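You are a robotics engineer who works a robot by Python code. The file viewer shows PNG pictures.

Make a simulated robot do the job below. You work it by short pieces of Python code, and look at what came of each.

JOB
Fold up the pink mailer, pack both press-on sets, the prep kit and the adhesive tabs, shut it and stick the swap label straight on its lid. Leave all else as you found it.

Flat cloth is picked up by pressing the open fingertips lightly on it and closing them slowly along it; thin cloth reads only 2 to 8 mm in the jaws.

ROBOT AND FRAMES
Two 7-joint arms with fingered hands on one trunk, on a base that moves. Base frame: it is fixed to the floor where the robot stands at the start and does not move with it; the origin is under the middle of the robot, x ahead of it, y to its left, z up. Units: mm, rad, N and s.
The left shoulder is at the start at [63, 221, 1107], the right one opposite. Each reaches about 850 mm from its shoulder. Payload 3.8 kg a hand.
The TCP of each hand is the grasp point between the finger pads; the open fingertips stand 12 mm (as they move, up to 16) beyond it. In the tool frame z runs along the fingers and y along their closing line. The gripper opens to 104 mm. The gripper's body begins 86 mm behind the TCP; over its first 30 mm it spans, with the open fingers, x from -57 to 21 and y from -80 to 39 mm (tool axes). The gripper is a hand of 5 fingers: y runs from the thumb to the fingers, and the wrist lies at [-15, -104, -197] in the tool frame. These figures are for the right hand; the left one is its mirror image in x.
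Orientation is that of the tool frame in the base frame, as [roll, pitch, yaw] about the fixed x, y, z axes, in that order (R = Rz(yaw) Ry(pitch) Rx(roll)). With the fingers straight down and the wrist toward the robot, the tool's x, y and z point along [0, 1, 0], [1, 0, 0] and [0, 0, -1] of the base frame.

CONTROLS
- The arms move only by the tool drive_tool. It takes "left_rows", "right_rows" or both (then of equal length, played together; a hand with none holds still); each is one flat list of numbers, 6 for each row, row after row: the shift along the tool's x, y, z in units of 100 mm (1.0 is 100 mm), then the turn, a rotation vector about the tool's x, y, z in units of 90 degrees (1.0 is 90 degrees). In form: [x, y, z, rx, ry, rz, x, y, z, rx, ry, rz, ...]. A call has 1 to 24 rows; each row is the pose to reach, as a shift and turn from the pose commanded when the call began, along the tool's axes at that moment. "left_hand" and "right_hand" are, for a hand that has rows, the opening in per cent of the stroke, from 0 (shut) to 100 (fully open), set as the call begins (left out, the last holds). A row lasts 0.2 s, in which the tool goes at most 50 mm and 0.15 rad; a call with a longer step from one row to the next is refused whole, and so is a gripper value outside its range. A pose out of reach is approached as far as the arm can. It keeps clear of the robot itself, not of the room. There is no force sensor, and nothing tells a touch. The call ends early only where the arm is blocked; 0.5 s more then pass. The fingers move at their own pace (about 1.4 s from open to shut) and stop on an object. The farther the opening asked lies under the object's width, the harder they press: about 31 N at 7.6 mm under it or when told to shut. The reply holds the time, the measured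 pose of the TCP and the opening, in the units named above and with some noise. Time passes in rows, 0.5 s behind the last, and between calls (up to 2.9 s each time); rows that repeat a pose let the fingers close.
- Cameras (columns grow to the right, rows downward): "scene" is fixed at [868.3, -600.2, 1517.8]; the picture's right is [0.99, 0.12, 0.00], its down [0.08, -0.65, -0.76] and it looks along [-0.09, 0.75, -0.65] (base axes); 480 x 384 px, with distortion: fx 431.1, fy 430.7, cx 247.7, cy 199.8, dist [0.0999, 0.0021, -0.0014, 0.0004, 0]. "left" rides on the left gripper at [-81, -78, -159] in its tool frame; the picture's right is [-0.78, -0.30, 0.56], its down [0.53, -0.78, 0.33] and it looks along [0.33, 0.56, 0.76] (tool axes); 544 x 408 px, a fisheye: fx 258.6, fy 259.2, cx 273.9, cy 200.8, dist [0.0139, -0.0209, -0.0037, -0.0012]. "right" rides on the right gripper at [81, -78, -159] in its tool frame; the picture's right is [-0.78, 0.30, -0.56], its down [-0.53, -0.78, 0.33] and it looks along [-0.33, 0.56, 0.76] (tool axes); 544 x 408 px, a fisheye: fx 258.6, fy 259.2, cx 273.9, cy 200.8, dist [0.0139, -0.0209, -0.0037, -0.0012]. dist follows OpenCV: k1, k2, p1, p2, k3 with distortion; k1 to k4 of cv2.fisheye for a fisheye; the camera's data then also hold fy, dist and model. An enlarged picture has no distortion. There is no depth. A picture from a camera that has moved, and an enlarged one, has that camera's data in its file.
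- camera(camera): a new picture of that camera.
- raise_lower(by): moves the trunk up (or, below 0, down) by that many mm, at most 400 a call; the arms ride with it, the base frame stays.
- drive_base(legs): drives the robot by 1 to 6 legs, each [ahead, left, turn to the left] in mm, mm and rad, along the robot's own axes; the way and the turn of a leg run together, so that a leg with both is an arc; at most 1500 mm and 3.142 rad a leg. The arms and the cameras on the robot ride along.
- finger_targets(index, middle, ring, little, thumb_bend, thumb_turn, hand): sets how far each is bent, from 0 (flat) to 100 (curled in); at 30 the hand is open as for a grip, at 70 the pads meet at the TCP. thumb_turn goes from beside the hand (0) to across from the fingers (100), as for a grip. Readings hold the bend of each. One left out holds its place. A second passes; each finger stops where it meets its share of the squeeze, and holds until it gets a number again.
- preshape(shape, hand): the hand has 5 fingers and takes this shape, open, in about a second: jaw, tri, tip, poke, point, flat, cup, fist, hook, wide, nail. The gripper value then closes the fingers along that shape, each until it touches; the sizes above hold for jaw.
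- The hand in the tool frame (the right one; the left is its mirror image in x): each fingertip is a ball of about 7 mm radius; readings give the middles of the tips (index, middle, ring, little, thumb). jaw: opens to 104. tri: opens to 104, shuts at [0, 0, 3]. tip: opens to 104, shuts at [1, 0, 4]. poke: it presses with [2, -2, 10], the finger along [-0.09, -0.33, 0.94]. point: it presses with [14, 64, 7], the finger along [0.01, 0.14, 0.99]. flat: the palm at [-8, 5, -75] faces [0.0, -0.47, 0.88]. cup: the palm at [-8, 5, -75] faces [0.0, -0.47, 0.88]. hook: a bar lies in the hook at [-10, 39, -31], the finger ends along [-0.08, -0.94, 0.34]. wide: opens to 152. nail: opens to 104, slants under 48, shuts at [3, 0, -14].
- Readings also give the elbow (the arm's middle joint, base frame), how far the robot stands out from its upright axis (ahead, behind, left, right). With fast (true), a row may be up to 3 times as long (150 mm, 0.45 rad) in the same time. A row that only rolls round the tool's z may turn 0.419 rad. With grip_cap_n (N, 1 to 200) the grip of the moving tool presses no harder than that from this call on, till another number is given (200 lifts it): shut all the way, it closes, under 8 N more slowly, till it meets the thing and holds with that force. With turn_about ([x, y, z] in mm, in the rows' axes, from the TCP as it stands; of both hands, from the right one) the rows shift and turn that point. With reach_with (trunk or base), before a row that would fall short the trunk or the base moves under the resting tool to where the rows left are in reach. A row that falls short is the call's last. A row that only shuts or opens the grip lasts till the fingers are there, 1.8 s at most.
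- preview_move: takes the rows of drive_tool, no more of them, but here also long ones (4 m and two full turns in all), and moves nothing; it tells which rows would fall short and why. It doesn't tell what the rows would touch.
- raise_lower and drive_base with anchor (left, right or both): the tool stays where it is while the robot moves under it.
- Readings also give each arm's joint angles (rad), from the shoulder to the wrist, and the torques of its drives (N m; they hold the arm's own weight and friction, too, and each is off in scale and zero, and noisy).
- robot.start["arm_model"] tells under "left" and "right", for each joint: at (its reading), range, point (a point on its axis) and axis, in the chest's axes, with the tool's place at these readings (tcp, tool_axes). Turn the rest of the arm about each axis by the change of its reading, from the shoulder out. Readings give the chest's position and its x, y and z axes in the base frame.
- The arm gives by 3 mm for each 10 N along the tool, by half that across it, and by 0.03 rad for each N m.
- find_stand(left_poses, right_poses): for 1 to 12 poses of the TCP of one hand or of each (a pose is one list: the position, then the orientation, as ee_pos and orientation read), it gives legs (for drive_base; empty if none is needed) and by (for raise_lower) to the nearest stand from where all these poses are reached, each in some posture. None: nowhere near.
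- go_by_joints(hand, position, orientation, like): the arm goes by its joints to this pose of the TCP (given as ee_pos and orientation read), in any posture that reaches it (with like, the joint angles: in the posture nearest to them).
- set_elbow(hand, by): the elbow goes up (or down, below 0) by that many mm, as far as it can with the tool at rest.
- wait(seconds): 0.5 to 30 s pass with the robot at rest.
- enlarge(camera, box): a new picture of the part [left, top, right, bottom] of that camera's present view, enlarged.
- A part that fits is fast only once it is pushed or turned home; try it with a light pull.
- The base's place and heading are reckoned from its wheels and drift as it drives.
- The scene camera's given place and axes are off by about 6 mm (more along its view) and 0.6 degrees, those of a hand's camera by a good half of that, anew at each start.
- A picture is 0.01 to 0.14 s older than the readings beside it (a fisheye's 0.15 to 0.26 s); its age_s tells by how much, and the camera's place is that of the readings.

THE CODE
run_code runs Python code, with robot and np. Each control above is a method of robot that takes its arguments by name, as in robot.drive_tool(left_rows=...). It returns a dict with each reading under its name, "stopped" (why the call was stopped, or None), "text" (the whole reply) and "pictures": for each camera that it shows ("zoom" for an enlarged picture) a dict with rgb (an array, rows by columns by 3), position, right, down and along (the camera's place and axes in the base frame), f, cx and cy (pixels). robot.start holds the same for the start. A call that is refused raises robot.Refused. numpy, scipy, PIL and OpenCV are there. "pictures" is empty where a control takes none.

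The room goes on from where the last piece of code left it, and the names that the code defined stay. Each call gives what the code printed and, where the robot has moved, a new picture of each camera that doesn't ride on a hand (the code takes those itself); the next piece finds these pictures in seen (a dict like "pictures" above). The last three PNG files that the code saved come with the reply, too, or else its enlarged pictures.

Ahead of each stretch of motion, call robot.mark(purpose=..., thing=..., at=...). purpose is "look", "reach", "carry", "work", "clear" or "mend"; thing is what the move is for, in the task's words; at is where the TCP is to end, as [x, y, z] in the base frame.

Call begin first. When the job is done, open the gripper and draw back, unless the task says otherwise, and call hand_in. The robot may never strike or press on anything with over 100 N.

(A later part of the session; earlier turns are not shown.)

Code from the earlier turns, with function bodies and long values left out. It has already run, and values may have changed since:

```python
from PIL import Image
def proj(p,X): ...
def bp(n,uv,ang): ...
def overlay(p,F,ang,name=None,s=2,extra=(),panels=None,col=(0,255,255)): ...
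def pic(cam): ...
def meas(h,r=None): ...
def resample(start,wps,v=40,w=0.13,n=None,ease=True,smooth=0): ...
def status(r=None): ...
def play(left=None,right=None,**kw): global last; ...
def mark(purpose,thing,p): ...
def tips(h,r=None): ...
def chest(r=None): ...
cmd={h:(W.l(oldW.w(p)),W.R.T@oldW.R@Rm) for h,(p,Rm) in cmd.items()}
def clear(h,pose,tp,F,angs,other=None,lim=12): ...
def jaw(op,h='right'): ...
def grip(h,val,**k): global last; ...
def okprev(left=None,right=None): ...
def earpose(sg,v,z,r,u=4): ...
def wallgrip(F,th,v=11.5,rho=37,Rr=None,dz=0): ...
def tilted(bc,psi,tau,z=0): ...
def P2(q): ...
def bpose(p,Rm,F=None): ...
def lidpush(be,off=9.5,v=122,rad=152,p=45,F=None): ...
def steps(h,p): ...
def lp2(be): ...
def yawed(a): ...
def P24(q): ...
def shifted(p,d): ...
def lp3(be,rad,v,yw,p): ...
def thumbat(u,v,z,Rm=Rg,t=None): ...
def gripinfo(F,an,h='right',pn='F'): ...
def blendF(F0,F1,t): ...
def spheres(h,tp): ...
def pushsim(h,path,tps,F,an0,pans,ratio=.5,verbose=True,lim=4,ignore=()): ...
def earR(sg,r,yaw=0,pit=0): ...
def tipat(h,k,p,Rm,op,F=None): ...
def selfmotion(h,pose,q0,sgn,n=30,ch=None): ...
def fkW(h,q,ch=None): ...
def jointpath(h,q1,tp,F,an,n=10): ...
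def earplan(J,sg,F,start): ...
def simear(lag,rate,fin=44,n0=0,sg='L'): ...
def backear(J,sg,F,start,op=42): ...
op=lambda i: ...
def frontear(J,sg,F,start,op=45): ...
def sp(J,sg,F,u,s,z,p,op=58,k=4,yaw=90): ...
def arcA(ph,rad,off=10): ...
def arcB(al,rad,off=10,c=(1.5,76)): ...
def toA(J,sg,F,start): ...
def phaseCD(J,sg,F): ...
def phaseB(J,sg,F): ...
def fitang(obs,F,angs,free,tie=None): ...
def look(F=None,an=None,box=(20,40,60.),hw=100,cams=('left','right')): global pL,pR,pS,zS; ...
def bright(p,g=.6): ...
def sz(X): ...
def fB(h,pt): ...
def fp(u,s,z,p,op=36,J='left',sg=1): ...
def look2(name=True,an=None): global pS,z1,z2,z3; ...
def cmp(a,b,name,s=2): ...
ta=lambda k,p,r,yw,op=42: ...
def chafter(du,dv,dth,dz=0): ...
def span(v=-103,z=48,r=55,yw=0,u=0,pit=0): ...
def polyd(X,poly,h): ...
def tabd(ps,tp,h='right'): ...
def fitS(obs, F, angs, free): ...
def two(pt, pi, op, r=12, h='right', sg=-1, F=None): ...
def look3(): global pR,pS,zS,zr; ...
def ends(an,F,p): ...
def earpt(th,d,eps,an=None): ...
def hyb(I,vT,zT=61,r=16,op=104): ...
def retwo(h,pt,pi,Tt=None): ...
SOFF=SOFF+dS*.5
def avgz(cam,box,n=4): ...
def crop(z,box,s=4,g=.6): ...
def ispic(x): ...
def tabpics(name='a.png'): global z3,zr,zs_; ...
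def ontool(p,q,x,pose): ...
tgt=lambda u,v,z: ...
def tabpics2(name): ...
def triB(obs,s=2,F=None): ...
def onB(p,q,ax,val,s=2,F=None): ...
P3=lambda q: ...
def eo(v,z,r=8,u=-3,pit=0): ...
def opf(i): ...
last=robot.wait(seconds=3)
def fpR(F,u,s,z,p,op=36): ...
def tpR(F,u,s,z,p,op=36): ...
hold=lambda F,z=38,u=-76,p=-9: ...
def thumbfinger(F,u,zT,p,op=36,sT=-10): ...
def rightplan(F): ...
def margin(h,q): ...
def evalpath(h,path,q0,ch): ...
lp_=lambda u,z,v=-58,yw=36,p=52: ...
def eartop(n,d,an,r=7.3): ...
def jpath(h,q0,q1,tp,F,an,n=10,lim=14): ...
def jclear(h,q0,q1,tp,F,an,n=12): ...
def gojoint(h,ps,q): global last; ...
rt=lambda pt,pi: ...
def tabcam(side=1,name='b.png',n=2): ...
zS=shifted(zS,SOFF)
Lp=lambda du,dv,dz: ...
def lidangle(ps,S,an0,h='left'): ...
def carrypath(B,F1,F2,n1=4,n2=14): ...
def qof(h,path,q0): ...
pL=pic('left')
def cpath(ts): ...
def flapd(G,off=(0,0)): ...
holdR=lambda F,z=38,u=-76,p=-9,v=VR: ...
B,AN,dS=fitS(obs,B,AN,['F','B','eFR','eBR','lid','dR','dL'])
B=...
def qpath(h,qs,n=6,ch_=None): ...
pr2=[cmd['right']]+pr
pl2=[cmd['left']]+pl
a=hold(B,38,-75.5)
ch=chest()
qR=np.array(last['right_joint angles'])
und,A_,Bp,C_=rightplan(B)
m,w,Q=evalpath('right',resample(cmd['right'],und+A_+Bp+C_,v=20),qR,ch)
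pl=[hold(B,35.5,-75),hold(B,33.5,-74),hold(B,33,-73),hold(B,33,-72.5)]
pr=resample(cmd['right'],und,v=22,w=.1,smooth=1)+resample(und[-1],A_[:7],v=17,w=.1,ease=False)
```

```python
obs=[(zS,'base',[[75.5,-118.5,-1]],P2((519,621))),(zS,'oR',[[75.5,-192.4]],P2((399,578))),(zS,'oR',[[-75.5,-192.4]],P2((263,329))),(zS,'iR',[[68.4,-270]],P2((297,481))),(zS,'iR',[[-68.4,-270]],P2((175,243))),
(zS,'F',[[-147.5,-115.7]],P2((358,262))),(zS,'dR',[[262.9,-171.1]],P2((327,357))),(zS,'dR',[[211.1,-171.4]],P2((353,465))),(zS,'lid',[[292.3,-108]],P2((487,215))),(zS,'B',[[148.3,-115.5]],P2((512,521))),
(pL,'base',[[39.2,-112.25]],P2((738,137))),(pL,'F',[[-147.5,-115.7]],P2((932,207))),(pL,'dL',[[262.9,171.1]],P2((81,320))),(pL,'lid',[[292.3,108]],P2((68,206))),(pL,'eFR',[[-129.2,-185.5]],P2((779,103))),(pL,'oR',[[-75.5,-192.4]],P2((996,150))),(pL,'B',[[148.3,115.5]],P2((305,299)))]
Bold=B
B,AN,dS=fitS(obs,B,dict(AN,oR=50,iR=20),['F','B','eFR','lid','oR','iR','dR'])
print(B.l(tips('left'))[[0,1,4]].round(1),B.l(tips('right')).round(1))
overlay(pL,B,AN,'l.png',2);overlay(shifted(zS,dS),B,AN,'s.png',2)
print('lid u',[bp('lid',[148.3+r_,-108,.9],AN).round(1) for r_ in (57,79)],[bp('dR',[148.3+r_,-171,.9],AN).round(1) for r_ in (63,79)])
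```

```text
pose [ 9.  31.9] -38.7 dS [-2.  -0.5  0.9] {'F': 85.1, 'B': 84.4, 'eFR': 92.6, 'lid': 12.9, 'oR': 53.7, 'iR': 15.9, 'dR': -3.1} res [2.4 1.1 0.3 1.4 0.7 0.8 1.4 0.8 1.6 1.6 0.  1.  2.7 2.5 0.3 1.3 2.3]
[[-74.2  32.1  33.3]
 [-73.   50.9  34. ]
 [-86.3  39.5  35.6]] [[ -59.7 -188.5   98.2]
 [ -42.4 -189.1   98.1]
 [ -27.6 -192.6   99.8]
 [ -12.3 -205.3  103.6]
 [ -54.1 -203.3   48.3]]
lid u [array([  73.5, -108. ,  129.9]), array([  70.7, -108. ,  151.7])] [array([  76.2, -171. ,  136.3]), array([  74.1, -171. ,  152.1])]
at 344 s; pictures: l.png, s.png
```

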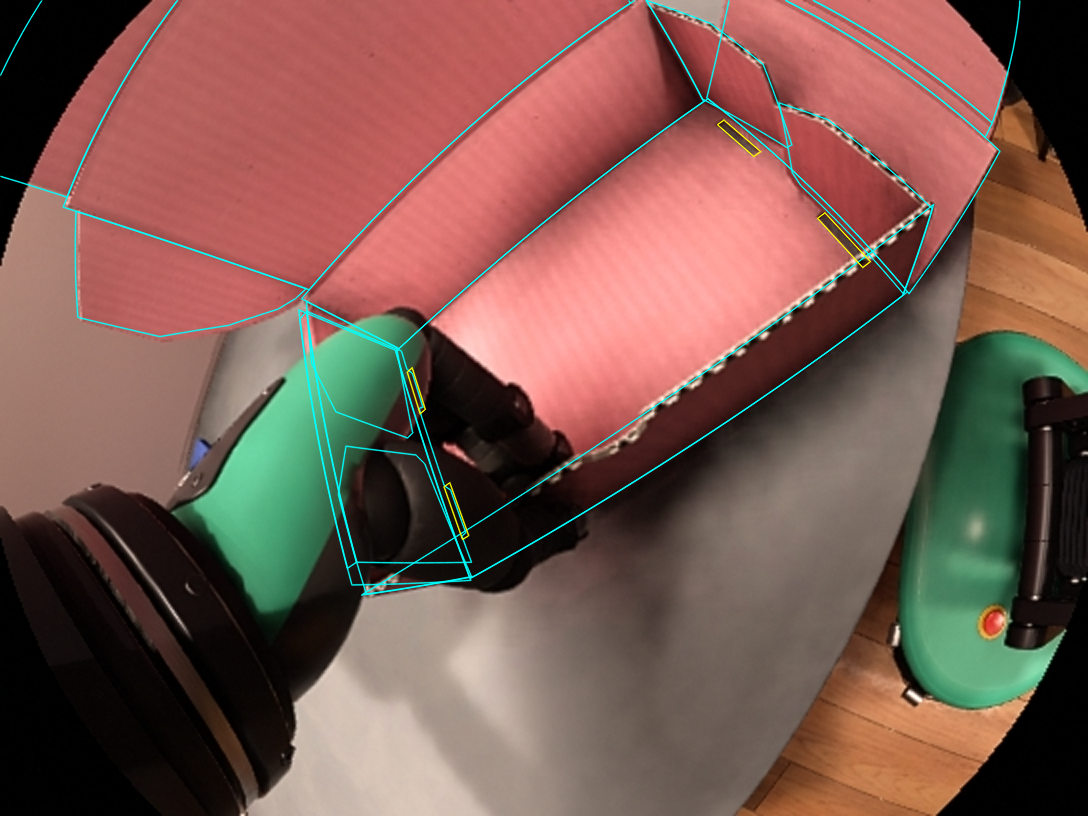

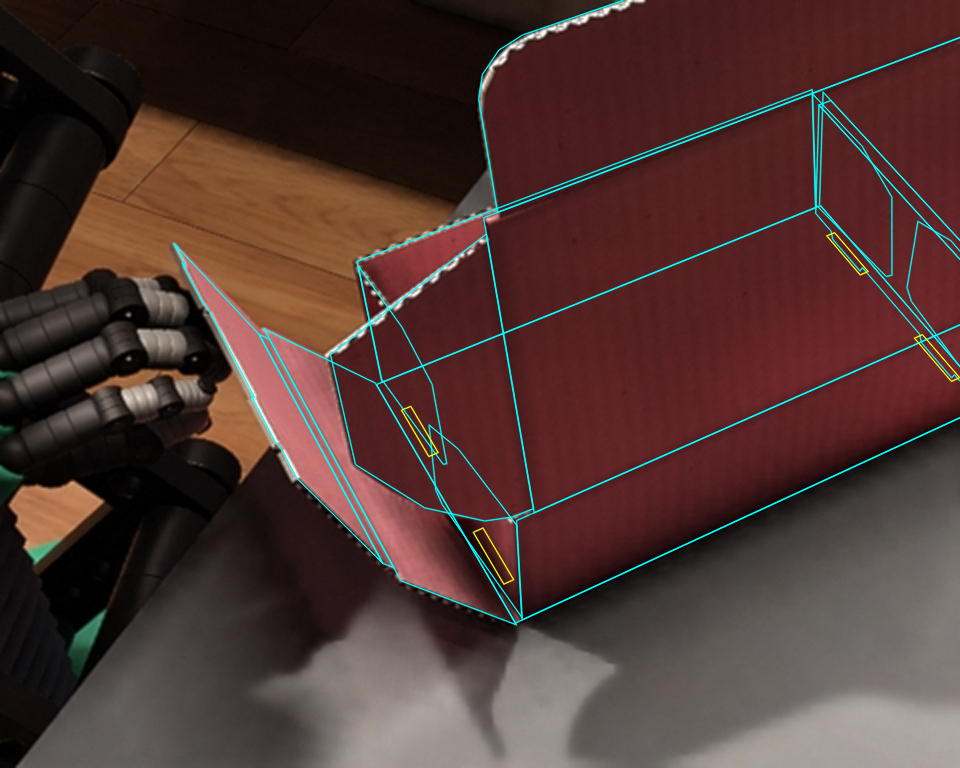

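```python
und,A_,Bp,C_=rightplan(B)
pr=resample(cmd['right'],A_[7:]+Bp[:2],v=15,w=.07,smooth=1)
print(len(pr),steps('right',pr))
for ps in pr: print(B.l(jaw(36)@ps[1].T+ps[0])[[1,4]].round().tolist(),clear('right',ps,jaw(36),B,dict(AN,oR=0,iR=0),('left',meas('left'),last['left_fingertips']),10))
if okprev(right=pr):
    mark('work','pink mailer: roll the right inner flap over',pr[-1][0])
    play(right=pr);status()
    print(B.l(tips('left'))[[0,1,4]].round(1),fB('left',meas('left')[0]));print(B.l(tips('right')).round(1),fB('right',tips('right')[1]))
    AN.update(oR=88,sR=10,iR=25)
    look(box=(20,-90,70.),hw=100,cams=('left','right'))
```

```text
9 (np.float64(13.2), np.float64(0.062))
[[-40.0, -181.0, 100.0], [-51.0, -196.0, 51.0]] 
[[-35.0, -170.0, 103.0], [-46.0, -185.0, 53.0]] 
[[-31.0, -158.0, 105.0], [-41.0, -173.0, 56.0]] 
[[-28.0, -145.0, 107.0], [-38.0, -161.0, 57.0]] 
[[-25.0, -133.0, 107.0], [-36.0, -148.0, 58.0]] 
[[-22.0, -120.0, 107.0], [-32.0, -137.0, 58.0]] 
[[-19.0, -112.0, 106.0], [-29.0, -130.0, 58.0]] eFR/thumb:7
[[-17.0, -108.0, 105.0], [-27.0, -129.0, 58.0]] eFR/thumb:6
[[-16.0, -106.0, 105.0], [-26.0, -129.0, 58.0]] eFR/thumb:5
left pos [-26.  110.8  38.1] err [ 0.7 -0.3  5.1] roterr [-0.6 -1.5 -0.1] open 0.0 q [ 0.42  0.31 -0.66  1.75 -2.54  1.34  2.88]
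right pos [-88.5 -47.   83.3] err [-1.6 -1.4  0.1] roterr [ 0.3 -0.1  0.2] open 36.3 q [ 0.01  1.11 -1.11  1.97 -2.13 -0.94  2.7 ]
t 346.0 stopped None
[[-72.9  32.7  34. ]
 [-72.5  51.   34. ]
 [-84.7  39.7  35.5]] [ 0.9 -2.6 -5.5]
[[ -33.4 -109.1  104.5]
 [ -15.  -108.3  105. ]
 [  -0.2 -111.1  107.1]
 [  15.4 -122.7  112.8]
 [ -26.3 -130.3   58. ]] [ 1.5 -0.2 -0.9]
at 346 s; pictures: scene, s.png, l.png, r.png
```

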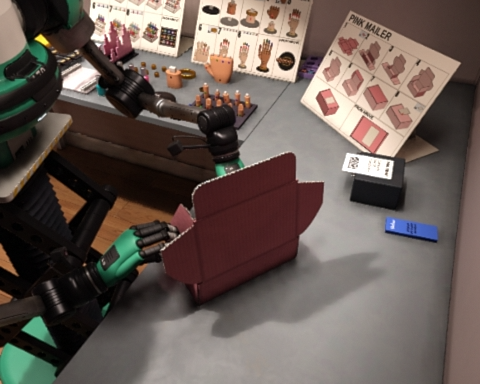

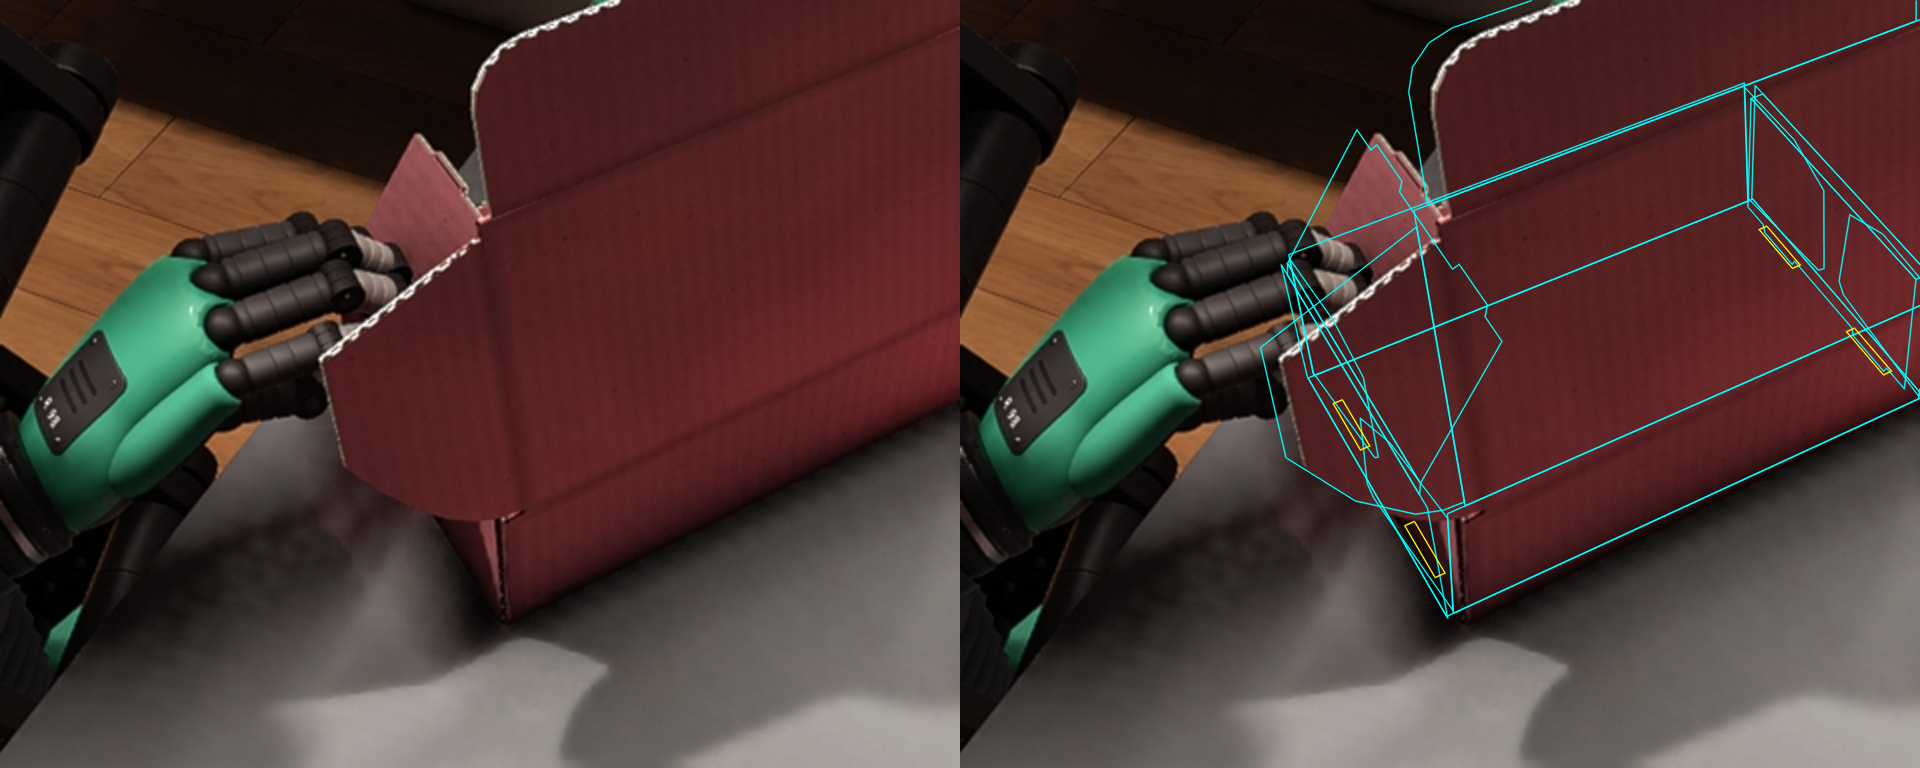

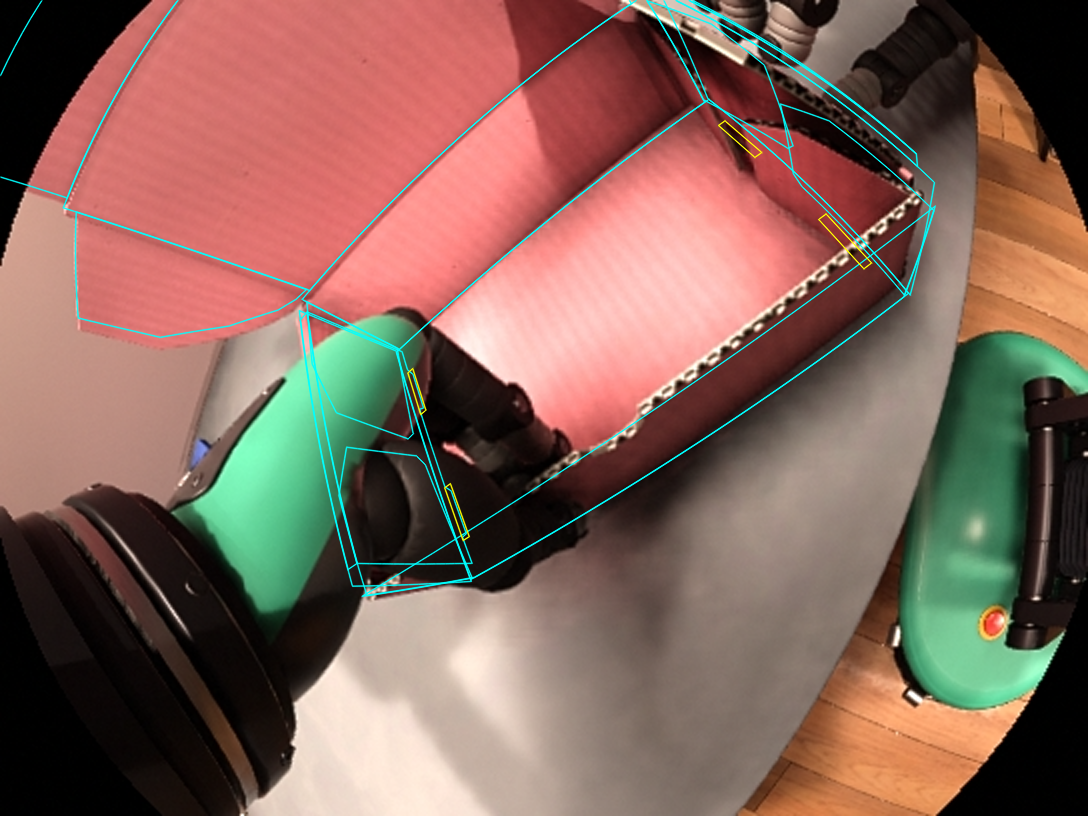

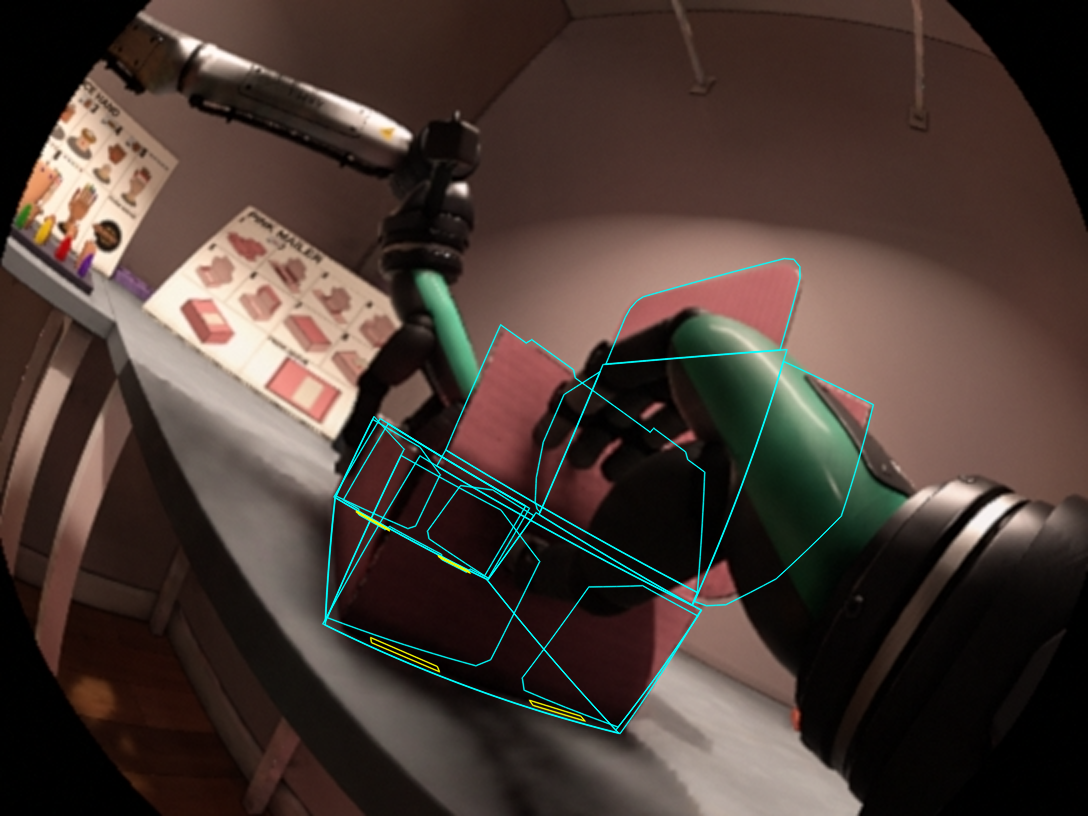

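```python
zl=avgz('left',[300,0,480,160],3);zl['rgb']=zl['rgb'].astype(np.uint8);Image.fromarray(crop(zl,[0,0,544,483],2,.6)).save('a.png')
zr=avgz('right',[140,140,380,380],3);zr['rgb']=zr['rgb'].astype(np.uint8);Image.fromarray(crop(zr,[0,0,544,544],2,.55)).save('b.png')
print(zl['rgb'].shape)
```

```text
(544, 544, 3)
at 346 s; pictures: a.png, b.png
```

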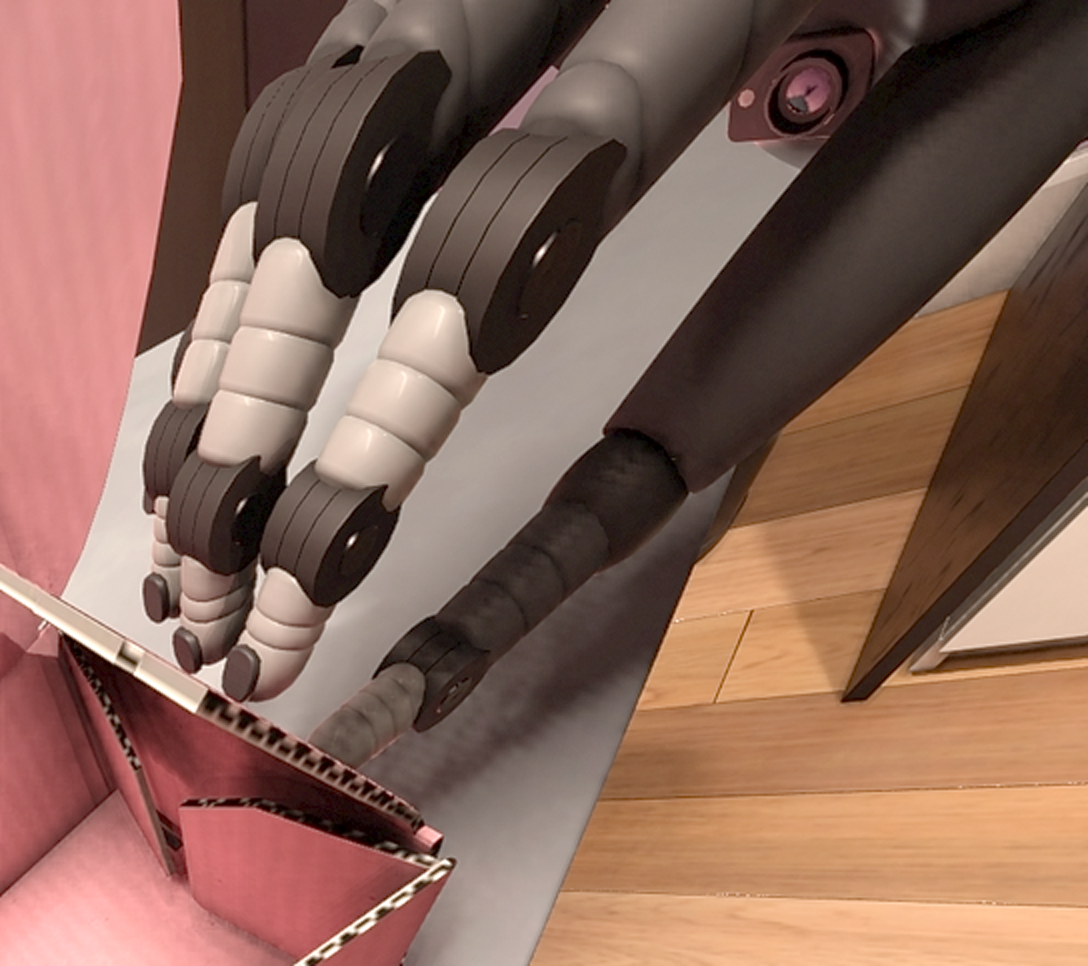

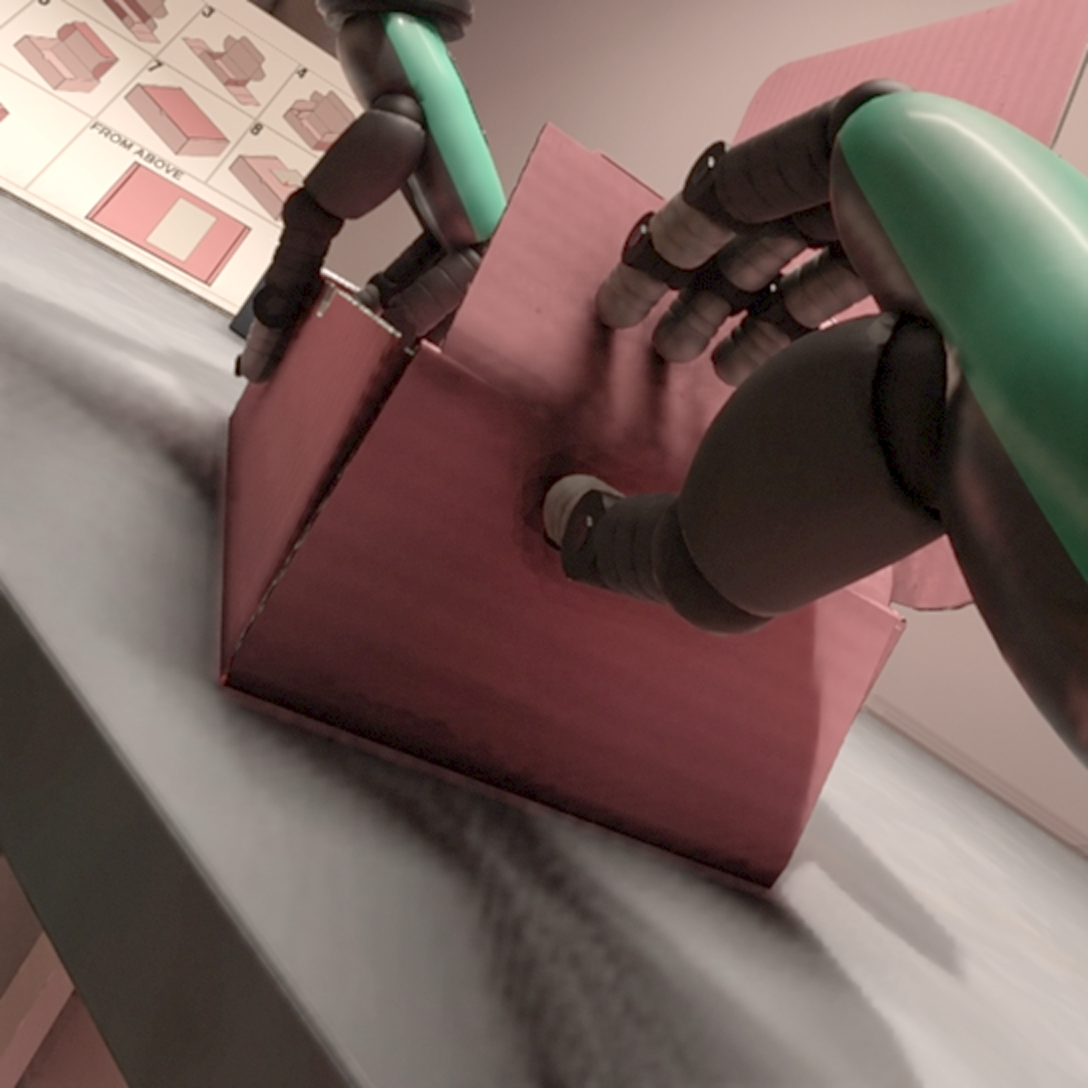

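```python
obs=[(zr,'base',[[-75.5,-118.5,-.5]],P2((226,684))),(zr,'base',[[75.5,-118.5,-.5]],P2((774,886))),(zr,'oR',[[-75.5,-192.4,-.9]],P2((421,343))),(zr,'oR',[[75.5,-192.4,-.9]],P2((903,622))),(zr,'iR',[[-68.4,-270,-.9]],P2((546,124))),(zr,'F',[[-147.5,115.7]],P2((326,271))),(zr,'base',[[-75.5,118.5]],P2((233,417))),
(zl,'eFR',[[-129.2,-185.5]],P2((183,804))),(zl,'eFR',[[-142.3,-160.1]],P2((252,804))),(zl,'F',[[-147.5,-115.7]],P2((452,862))),(zl,'oR',[[-75.5,-192.4]],P2((440,838))),(zl,'eBR',[[129.2,-185.4]],P2((137,772))),(zl,'eBR',[[81.8,-185.4]],P2((168,872))),(zl,'base',[[73.6,-115,.9]],P2((116,790))),(zl,'iR',[[-68.4,-270]],P2((203,703))),
(zS,'base',[[75.5,-118.5,-1]],P2((508,622))),(zS,'oR',[[75.5,-192.4]],P2((499,521))),(zS,'iR',[[-68.4,-270]],P2((417,134))),(zS,'dR',[[262.9,-171.1]],P2((321,359))),(zS,'lid',[[292.3,-108]],P2((480,218))),(zS,'B',[[148.3,-115.5]],P2((503,521))),
(pL,'dL',[[262.9,171.1]],P2((78,328)))]
B,AN,dS=fitS(obs,B,dict(AN,eFR=105,eBR=105),['F','B','eFR','eBR','lid','oR','iR','dR'])
print(B.l(tips('left'))[[0,1,4]].round(1),B.l(tips('right')).round(1))
overlay(zl,B,AN,'a.png',2);overlay(zr,B,AN,'b.png',2)
```

```text
pose [13.5 32.5] -37.5 dS [-2.6  1.5  0. ] {'F': 85.9, 'B': 85.6, 'eFR': 102.8, 'eBR': 103.2, 'lid': 11.5, 'oR': 89.9, 'iR': 24.1, 'dR': -2.9} res [4.1 3.8 1.5 1.2 0.4 4.9 0.9 1.3 0.8 3.7 0.6 0.5 1.1 3.2 1.8 2.9 3.1 1.
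 1.1 1.5 1.8 2.3]
[[-75.4  30.9  34. ]
 [-74.6  49.2  34. ]
 [-87.1  38.3  35.5]] [[ -38.8 -111.6  104.5]
 [ -20.4 -111.2  105. ]
 [  -5.7 -114.3  107.1]
 [   9.7 -126.2  112.8]
 [ -32.1 -133.    58. ]]
at 346 s; pictures: a.png, b.png
```

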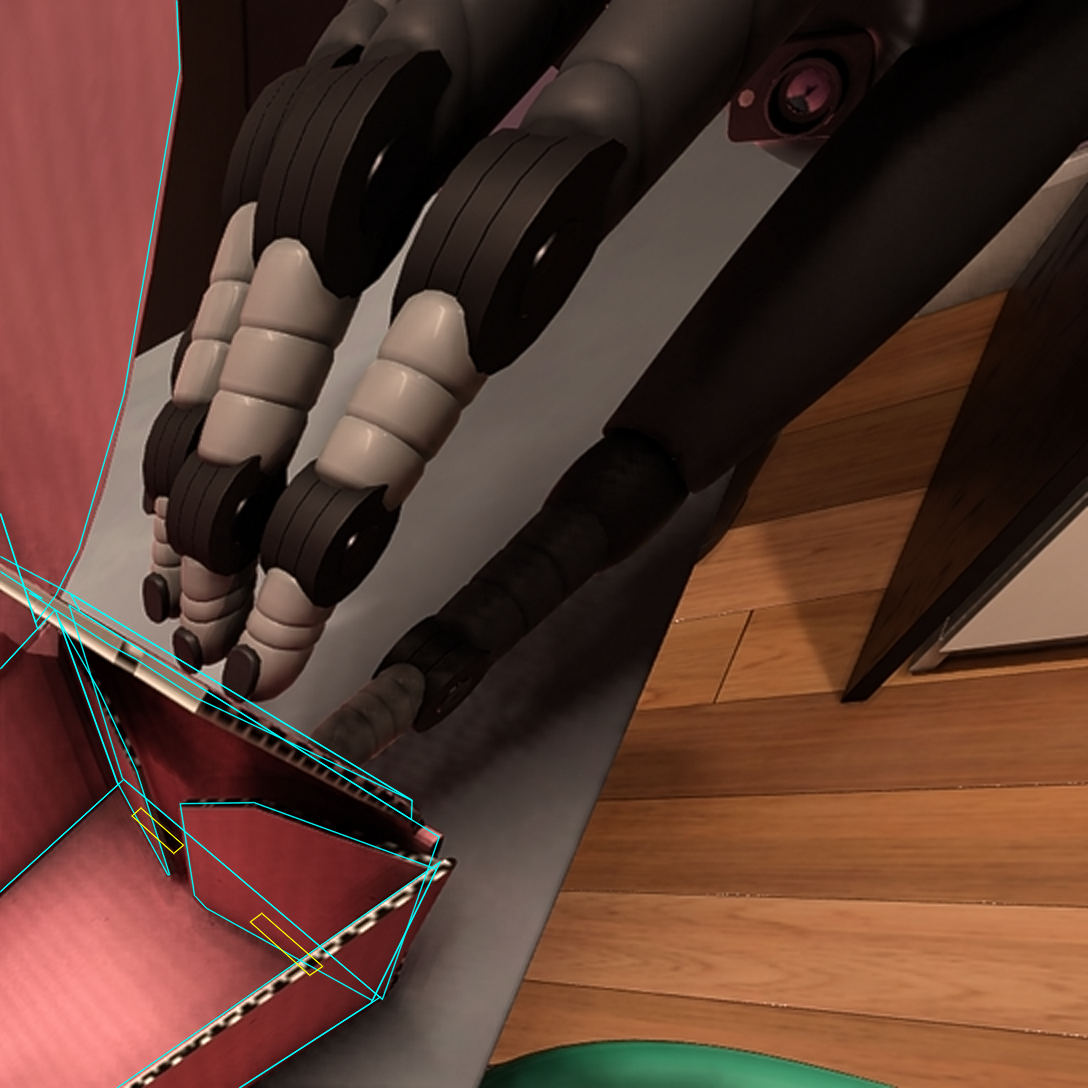

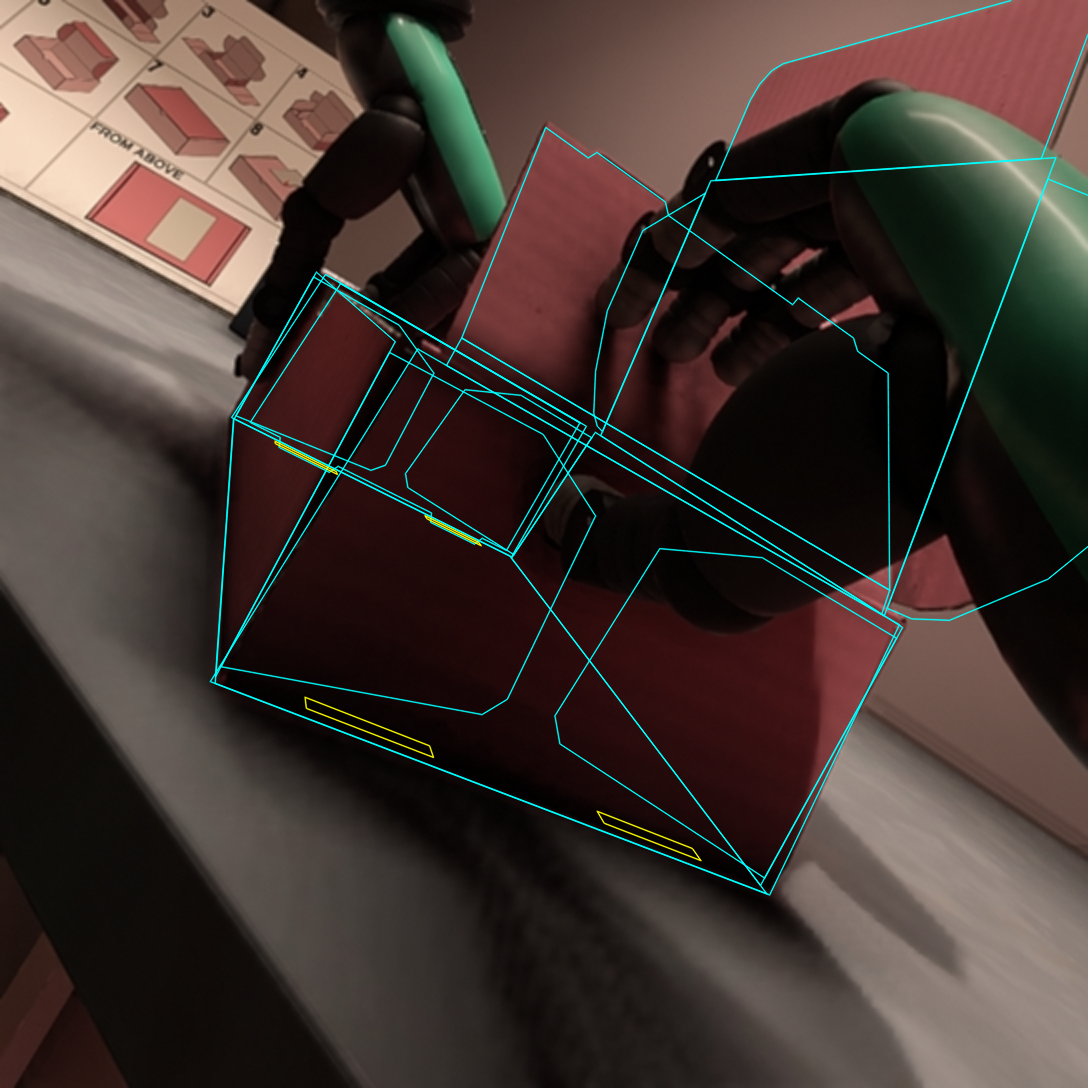

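```python
und,A_,Bp,C_=rightplan(B)
Bp=[tpR(B,u,-10,z_,p_) for u,z_,p_ in ((-27,58,58),(-23,58,51),(-20,57,44))]
C_=[tpR(B,u,-10,z_,p_) for u,z_,p_ in ((-17,56,38),(-15,47,30),(-14,41,21),(-13,35,13))]
pr=resample(cmd['right'],Bp+C_[:2],v=12,w=.08,smooth=1)
print(len(pr),steps('right',pr))
for ps in pr: print(B.l(jaw(36)@ps[1].T+ps[0])[[1,4]].round().tolist(),clear('right',ps,jaw(36),B,dict(AN,sR=50,iR=130),('left',meas('left'),last['left_fingertips']),6))
if okprev(right=pr):
    mark('work','pink mailer: roll the right inner flap down',pr[-1][0])
    play(right=pr);status()
    print(B.l(tips('left'))[[0,1,4]].round(1),fB('left',meas('left')[0]));print(B.l(tips('right')).round(1),fB('right',tips('right')[1]))
    zl=avgz('left',[320,10,490,180],2);zl['rgb']=zl['rgb'].astype(np.uint8);Image.fromarray(crop(zl,[0,0,544,544],2,.6)).save('a.png')
    pR=pic('right');overlay(bright(pR,.7),B,dict(AN,sR=50,iR=80),'r.png',2,panels=['base','oR','F'])
```

```text
9 (np.float64(5.2), np.float64(0.076))
[[-19.0, -105.0, 103.0], [-30.0, -130.0, 58.0]] oR/thumb:2
[[-17.0, -101.0, 102.0], [-27.0, -129.0, 58.0]] oR/thumb:1
[[-14.0, -97.0, 99.0], [-25.0, -129.0, 58.0]] oR/thumb:0
[[-12.0, -94.0, 97.0], [-23.0, -129.0, 58.0]] oR/thumb:0
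[[-10.0, -92.0, 93.0], [-21.0, -129.0, 57.0]] oR/thumb:0
[[-8.0, -89.0, 89.0], [-19.0, -129.0, 56.0]] oR/thumb:0
[[-6.0, -87.0, 84.0], [-17.0, -129.0, 54.0]] oR/thumb:0
[[-5.0, -85.0, 77.0], [-16.0, -129.0, 50.0]] oR/thumb:0
[[-5.0, -83.0, 72.0], [-15.0, -128.0, 47.0]] oR/thumb:0
left pos [-26.1 111.   38.2] err [ 0.5 -0.1  5.2] roterr [-0.6 -1.5 -0.1] open 0.0 q [ 0.42  0.31 -0.66  1.75 -2.54  1.34  2.88]
right pos [-65.1 -43.1  67.5] err [-1.   0.3  4.5] roterr [ 0.3 -0.4  0.3] open 36.7 q [ 0.19  1.27 -1.03  2.26 -0.78 -0.38  1.65]
t 348.4 stopped None
[[-75.   31.3  32.2]
 [-74.8  49.3  34.1]
 [-87.3  38.3  35.6]] [-0.6 -2.7 -4.8]
[[ -22.9  -84.2   77.5]
 [  -6.   -83.3   77.6]
 [  10.   -84.8   80.7]
 [  25.6  -91.    92.1]
 [ -15.7 -128.7   51.1]] [ 1.9  1.7 -8.8]
at 348 s; pictures: scene, a.png, r.png
```

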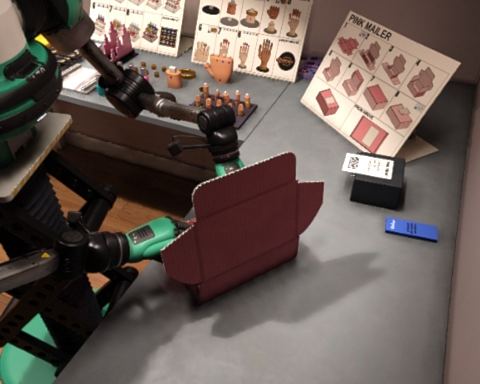

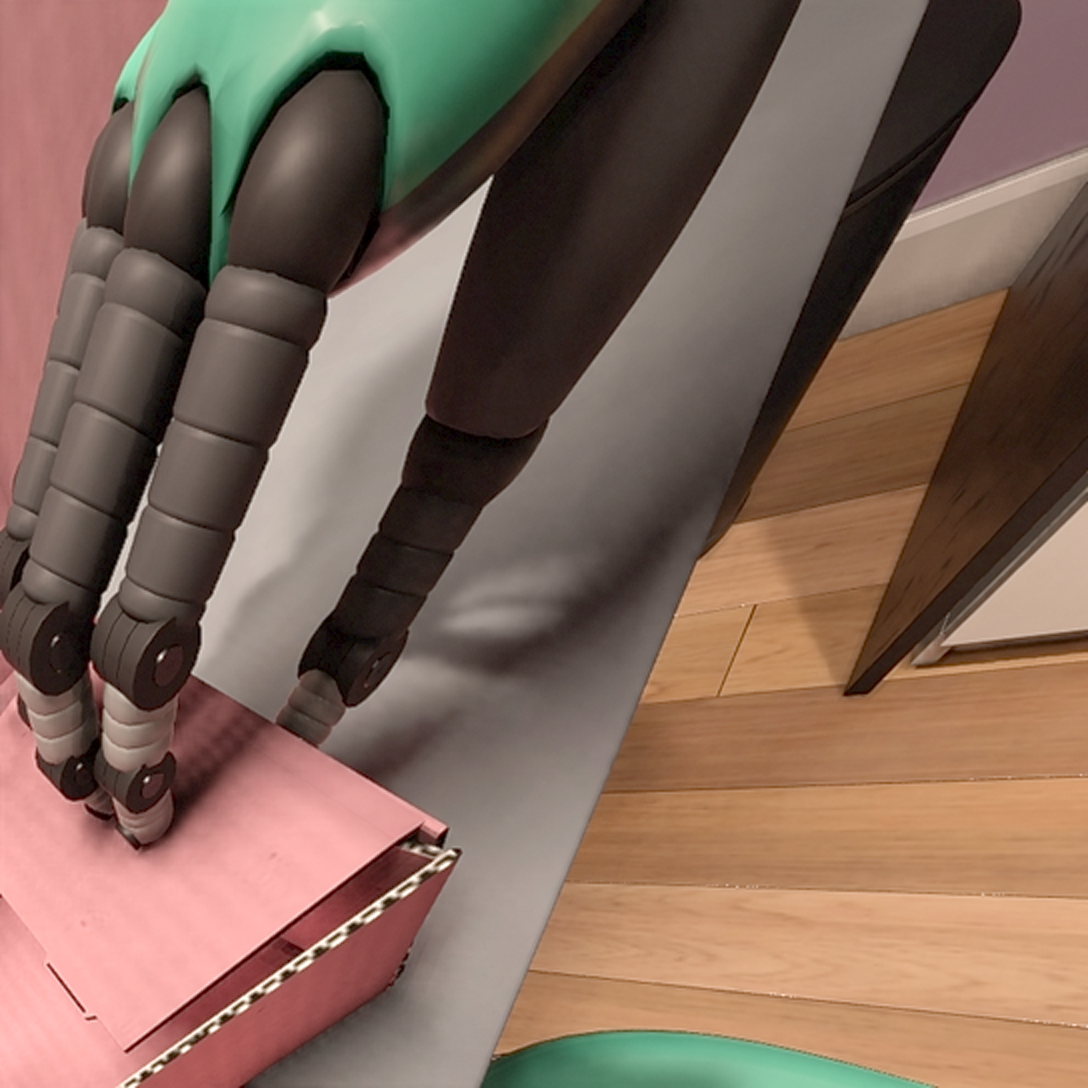

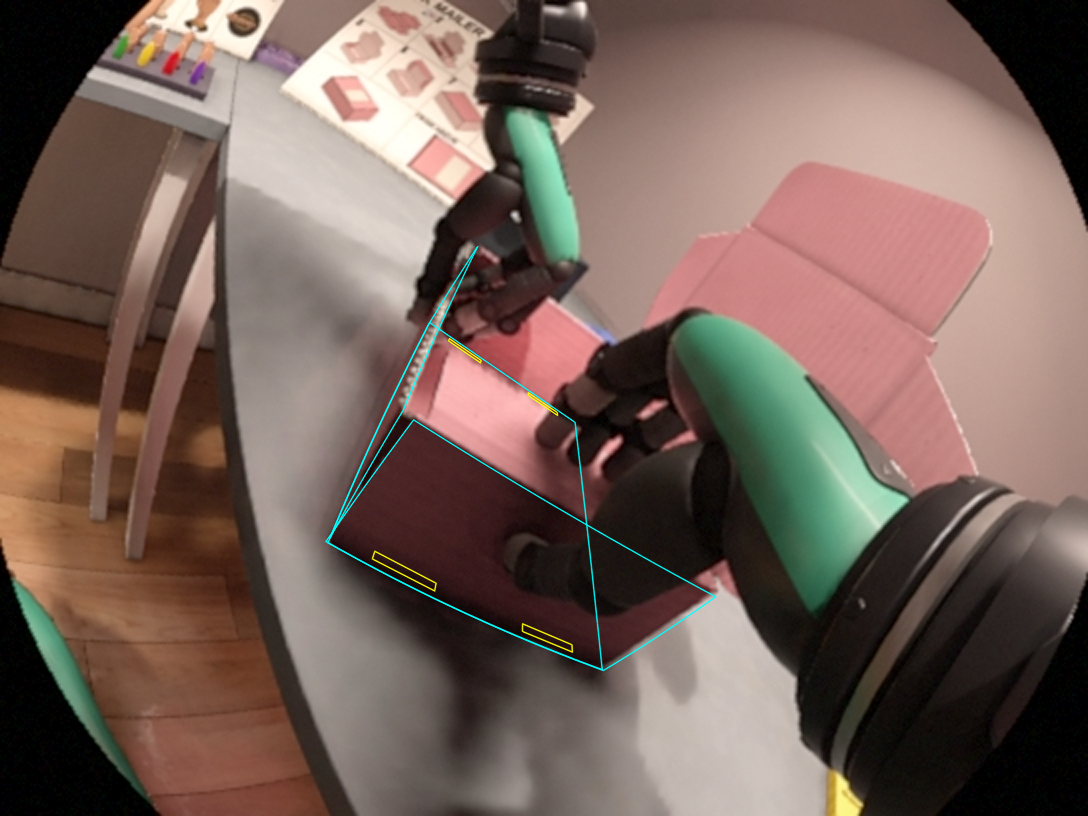

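```python
pL=pic('left');q=proj(pL,B.w(np.array([[-66,-108,66.]])))[0]
zl=avgz('left',[q[0]-36,q[1]-36,q[0]+36,q[1]+36],4);zl['rgb']=zl['rgb'].astype(np.uint8);Image.fromarray(crop(zl,[0,0,544,544],2,.5)).save('a.png')
pR=pic('right');q=proj(pR,B.w(np.array([[-70,-110,70.]])))[0]
zr=avgz('right',[q[0]-30,q[1]-30,q[0]+30,q[1]+30],4);zr['rgb']=zr['rgb'].astype(np.uint8);Image.fromarray(crop(zr,[0,0,544,544],2,.5)).save('b.png')
pS=shifted(pic('scene'),SOFF);q=proj(pS,B.w(np.array([[76,-116,55.]])))[0]
zs=avgz('scene',[q[0]-25,q[1]-20,q[0]+25,q[1]+20],4);Image.fromarray(crop(zs,[0,0,480,384],2,.5)).save('c.png')
print(fB('right',tips('right')[1]))
```

```text
[ 1.9  1.7 -8.8]
at 348 s; pictures: a.png, b.png, c.png
```

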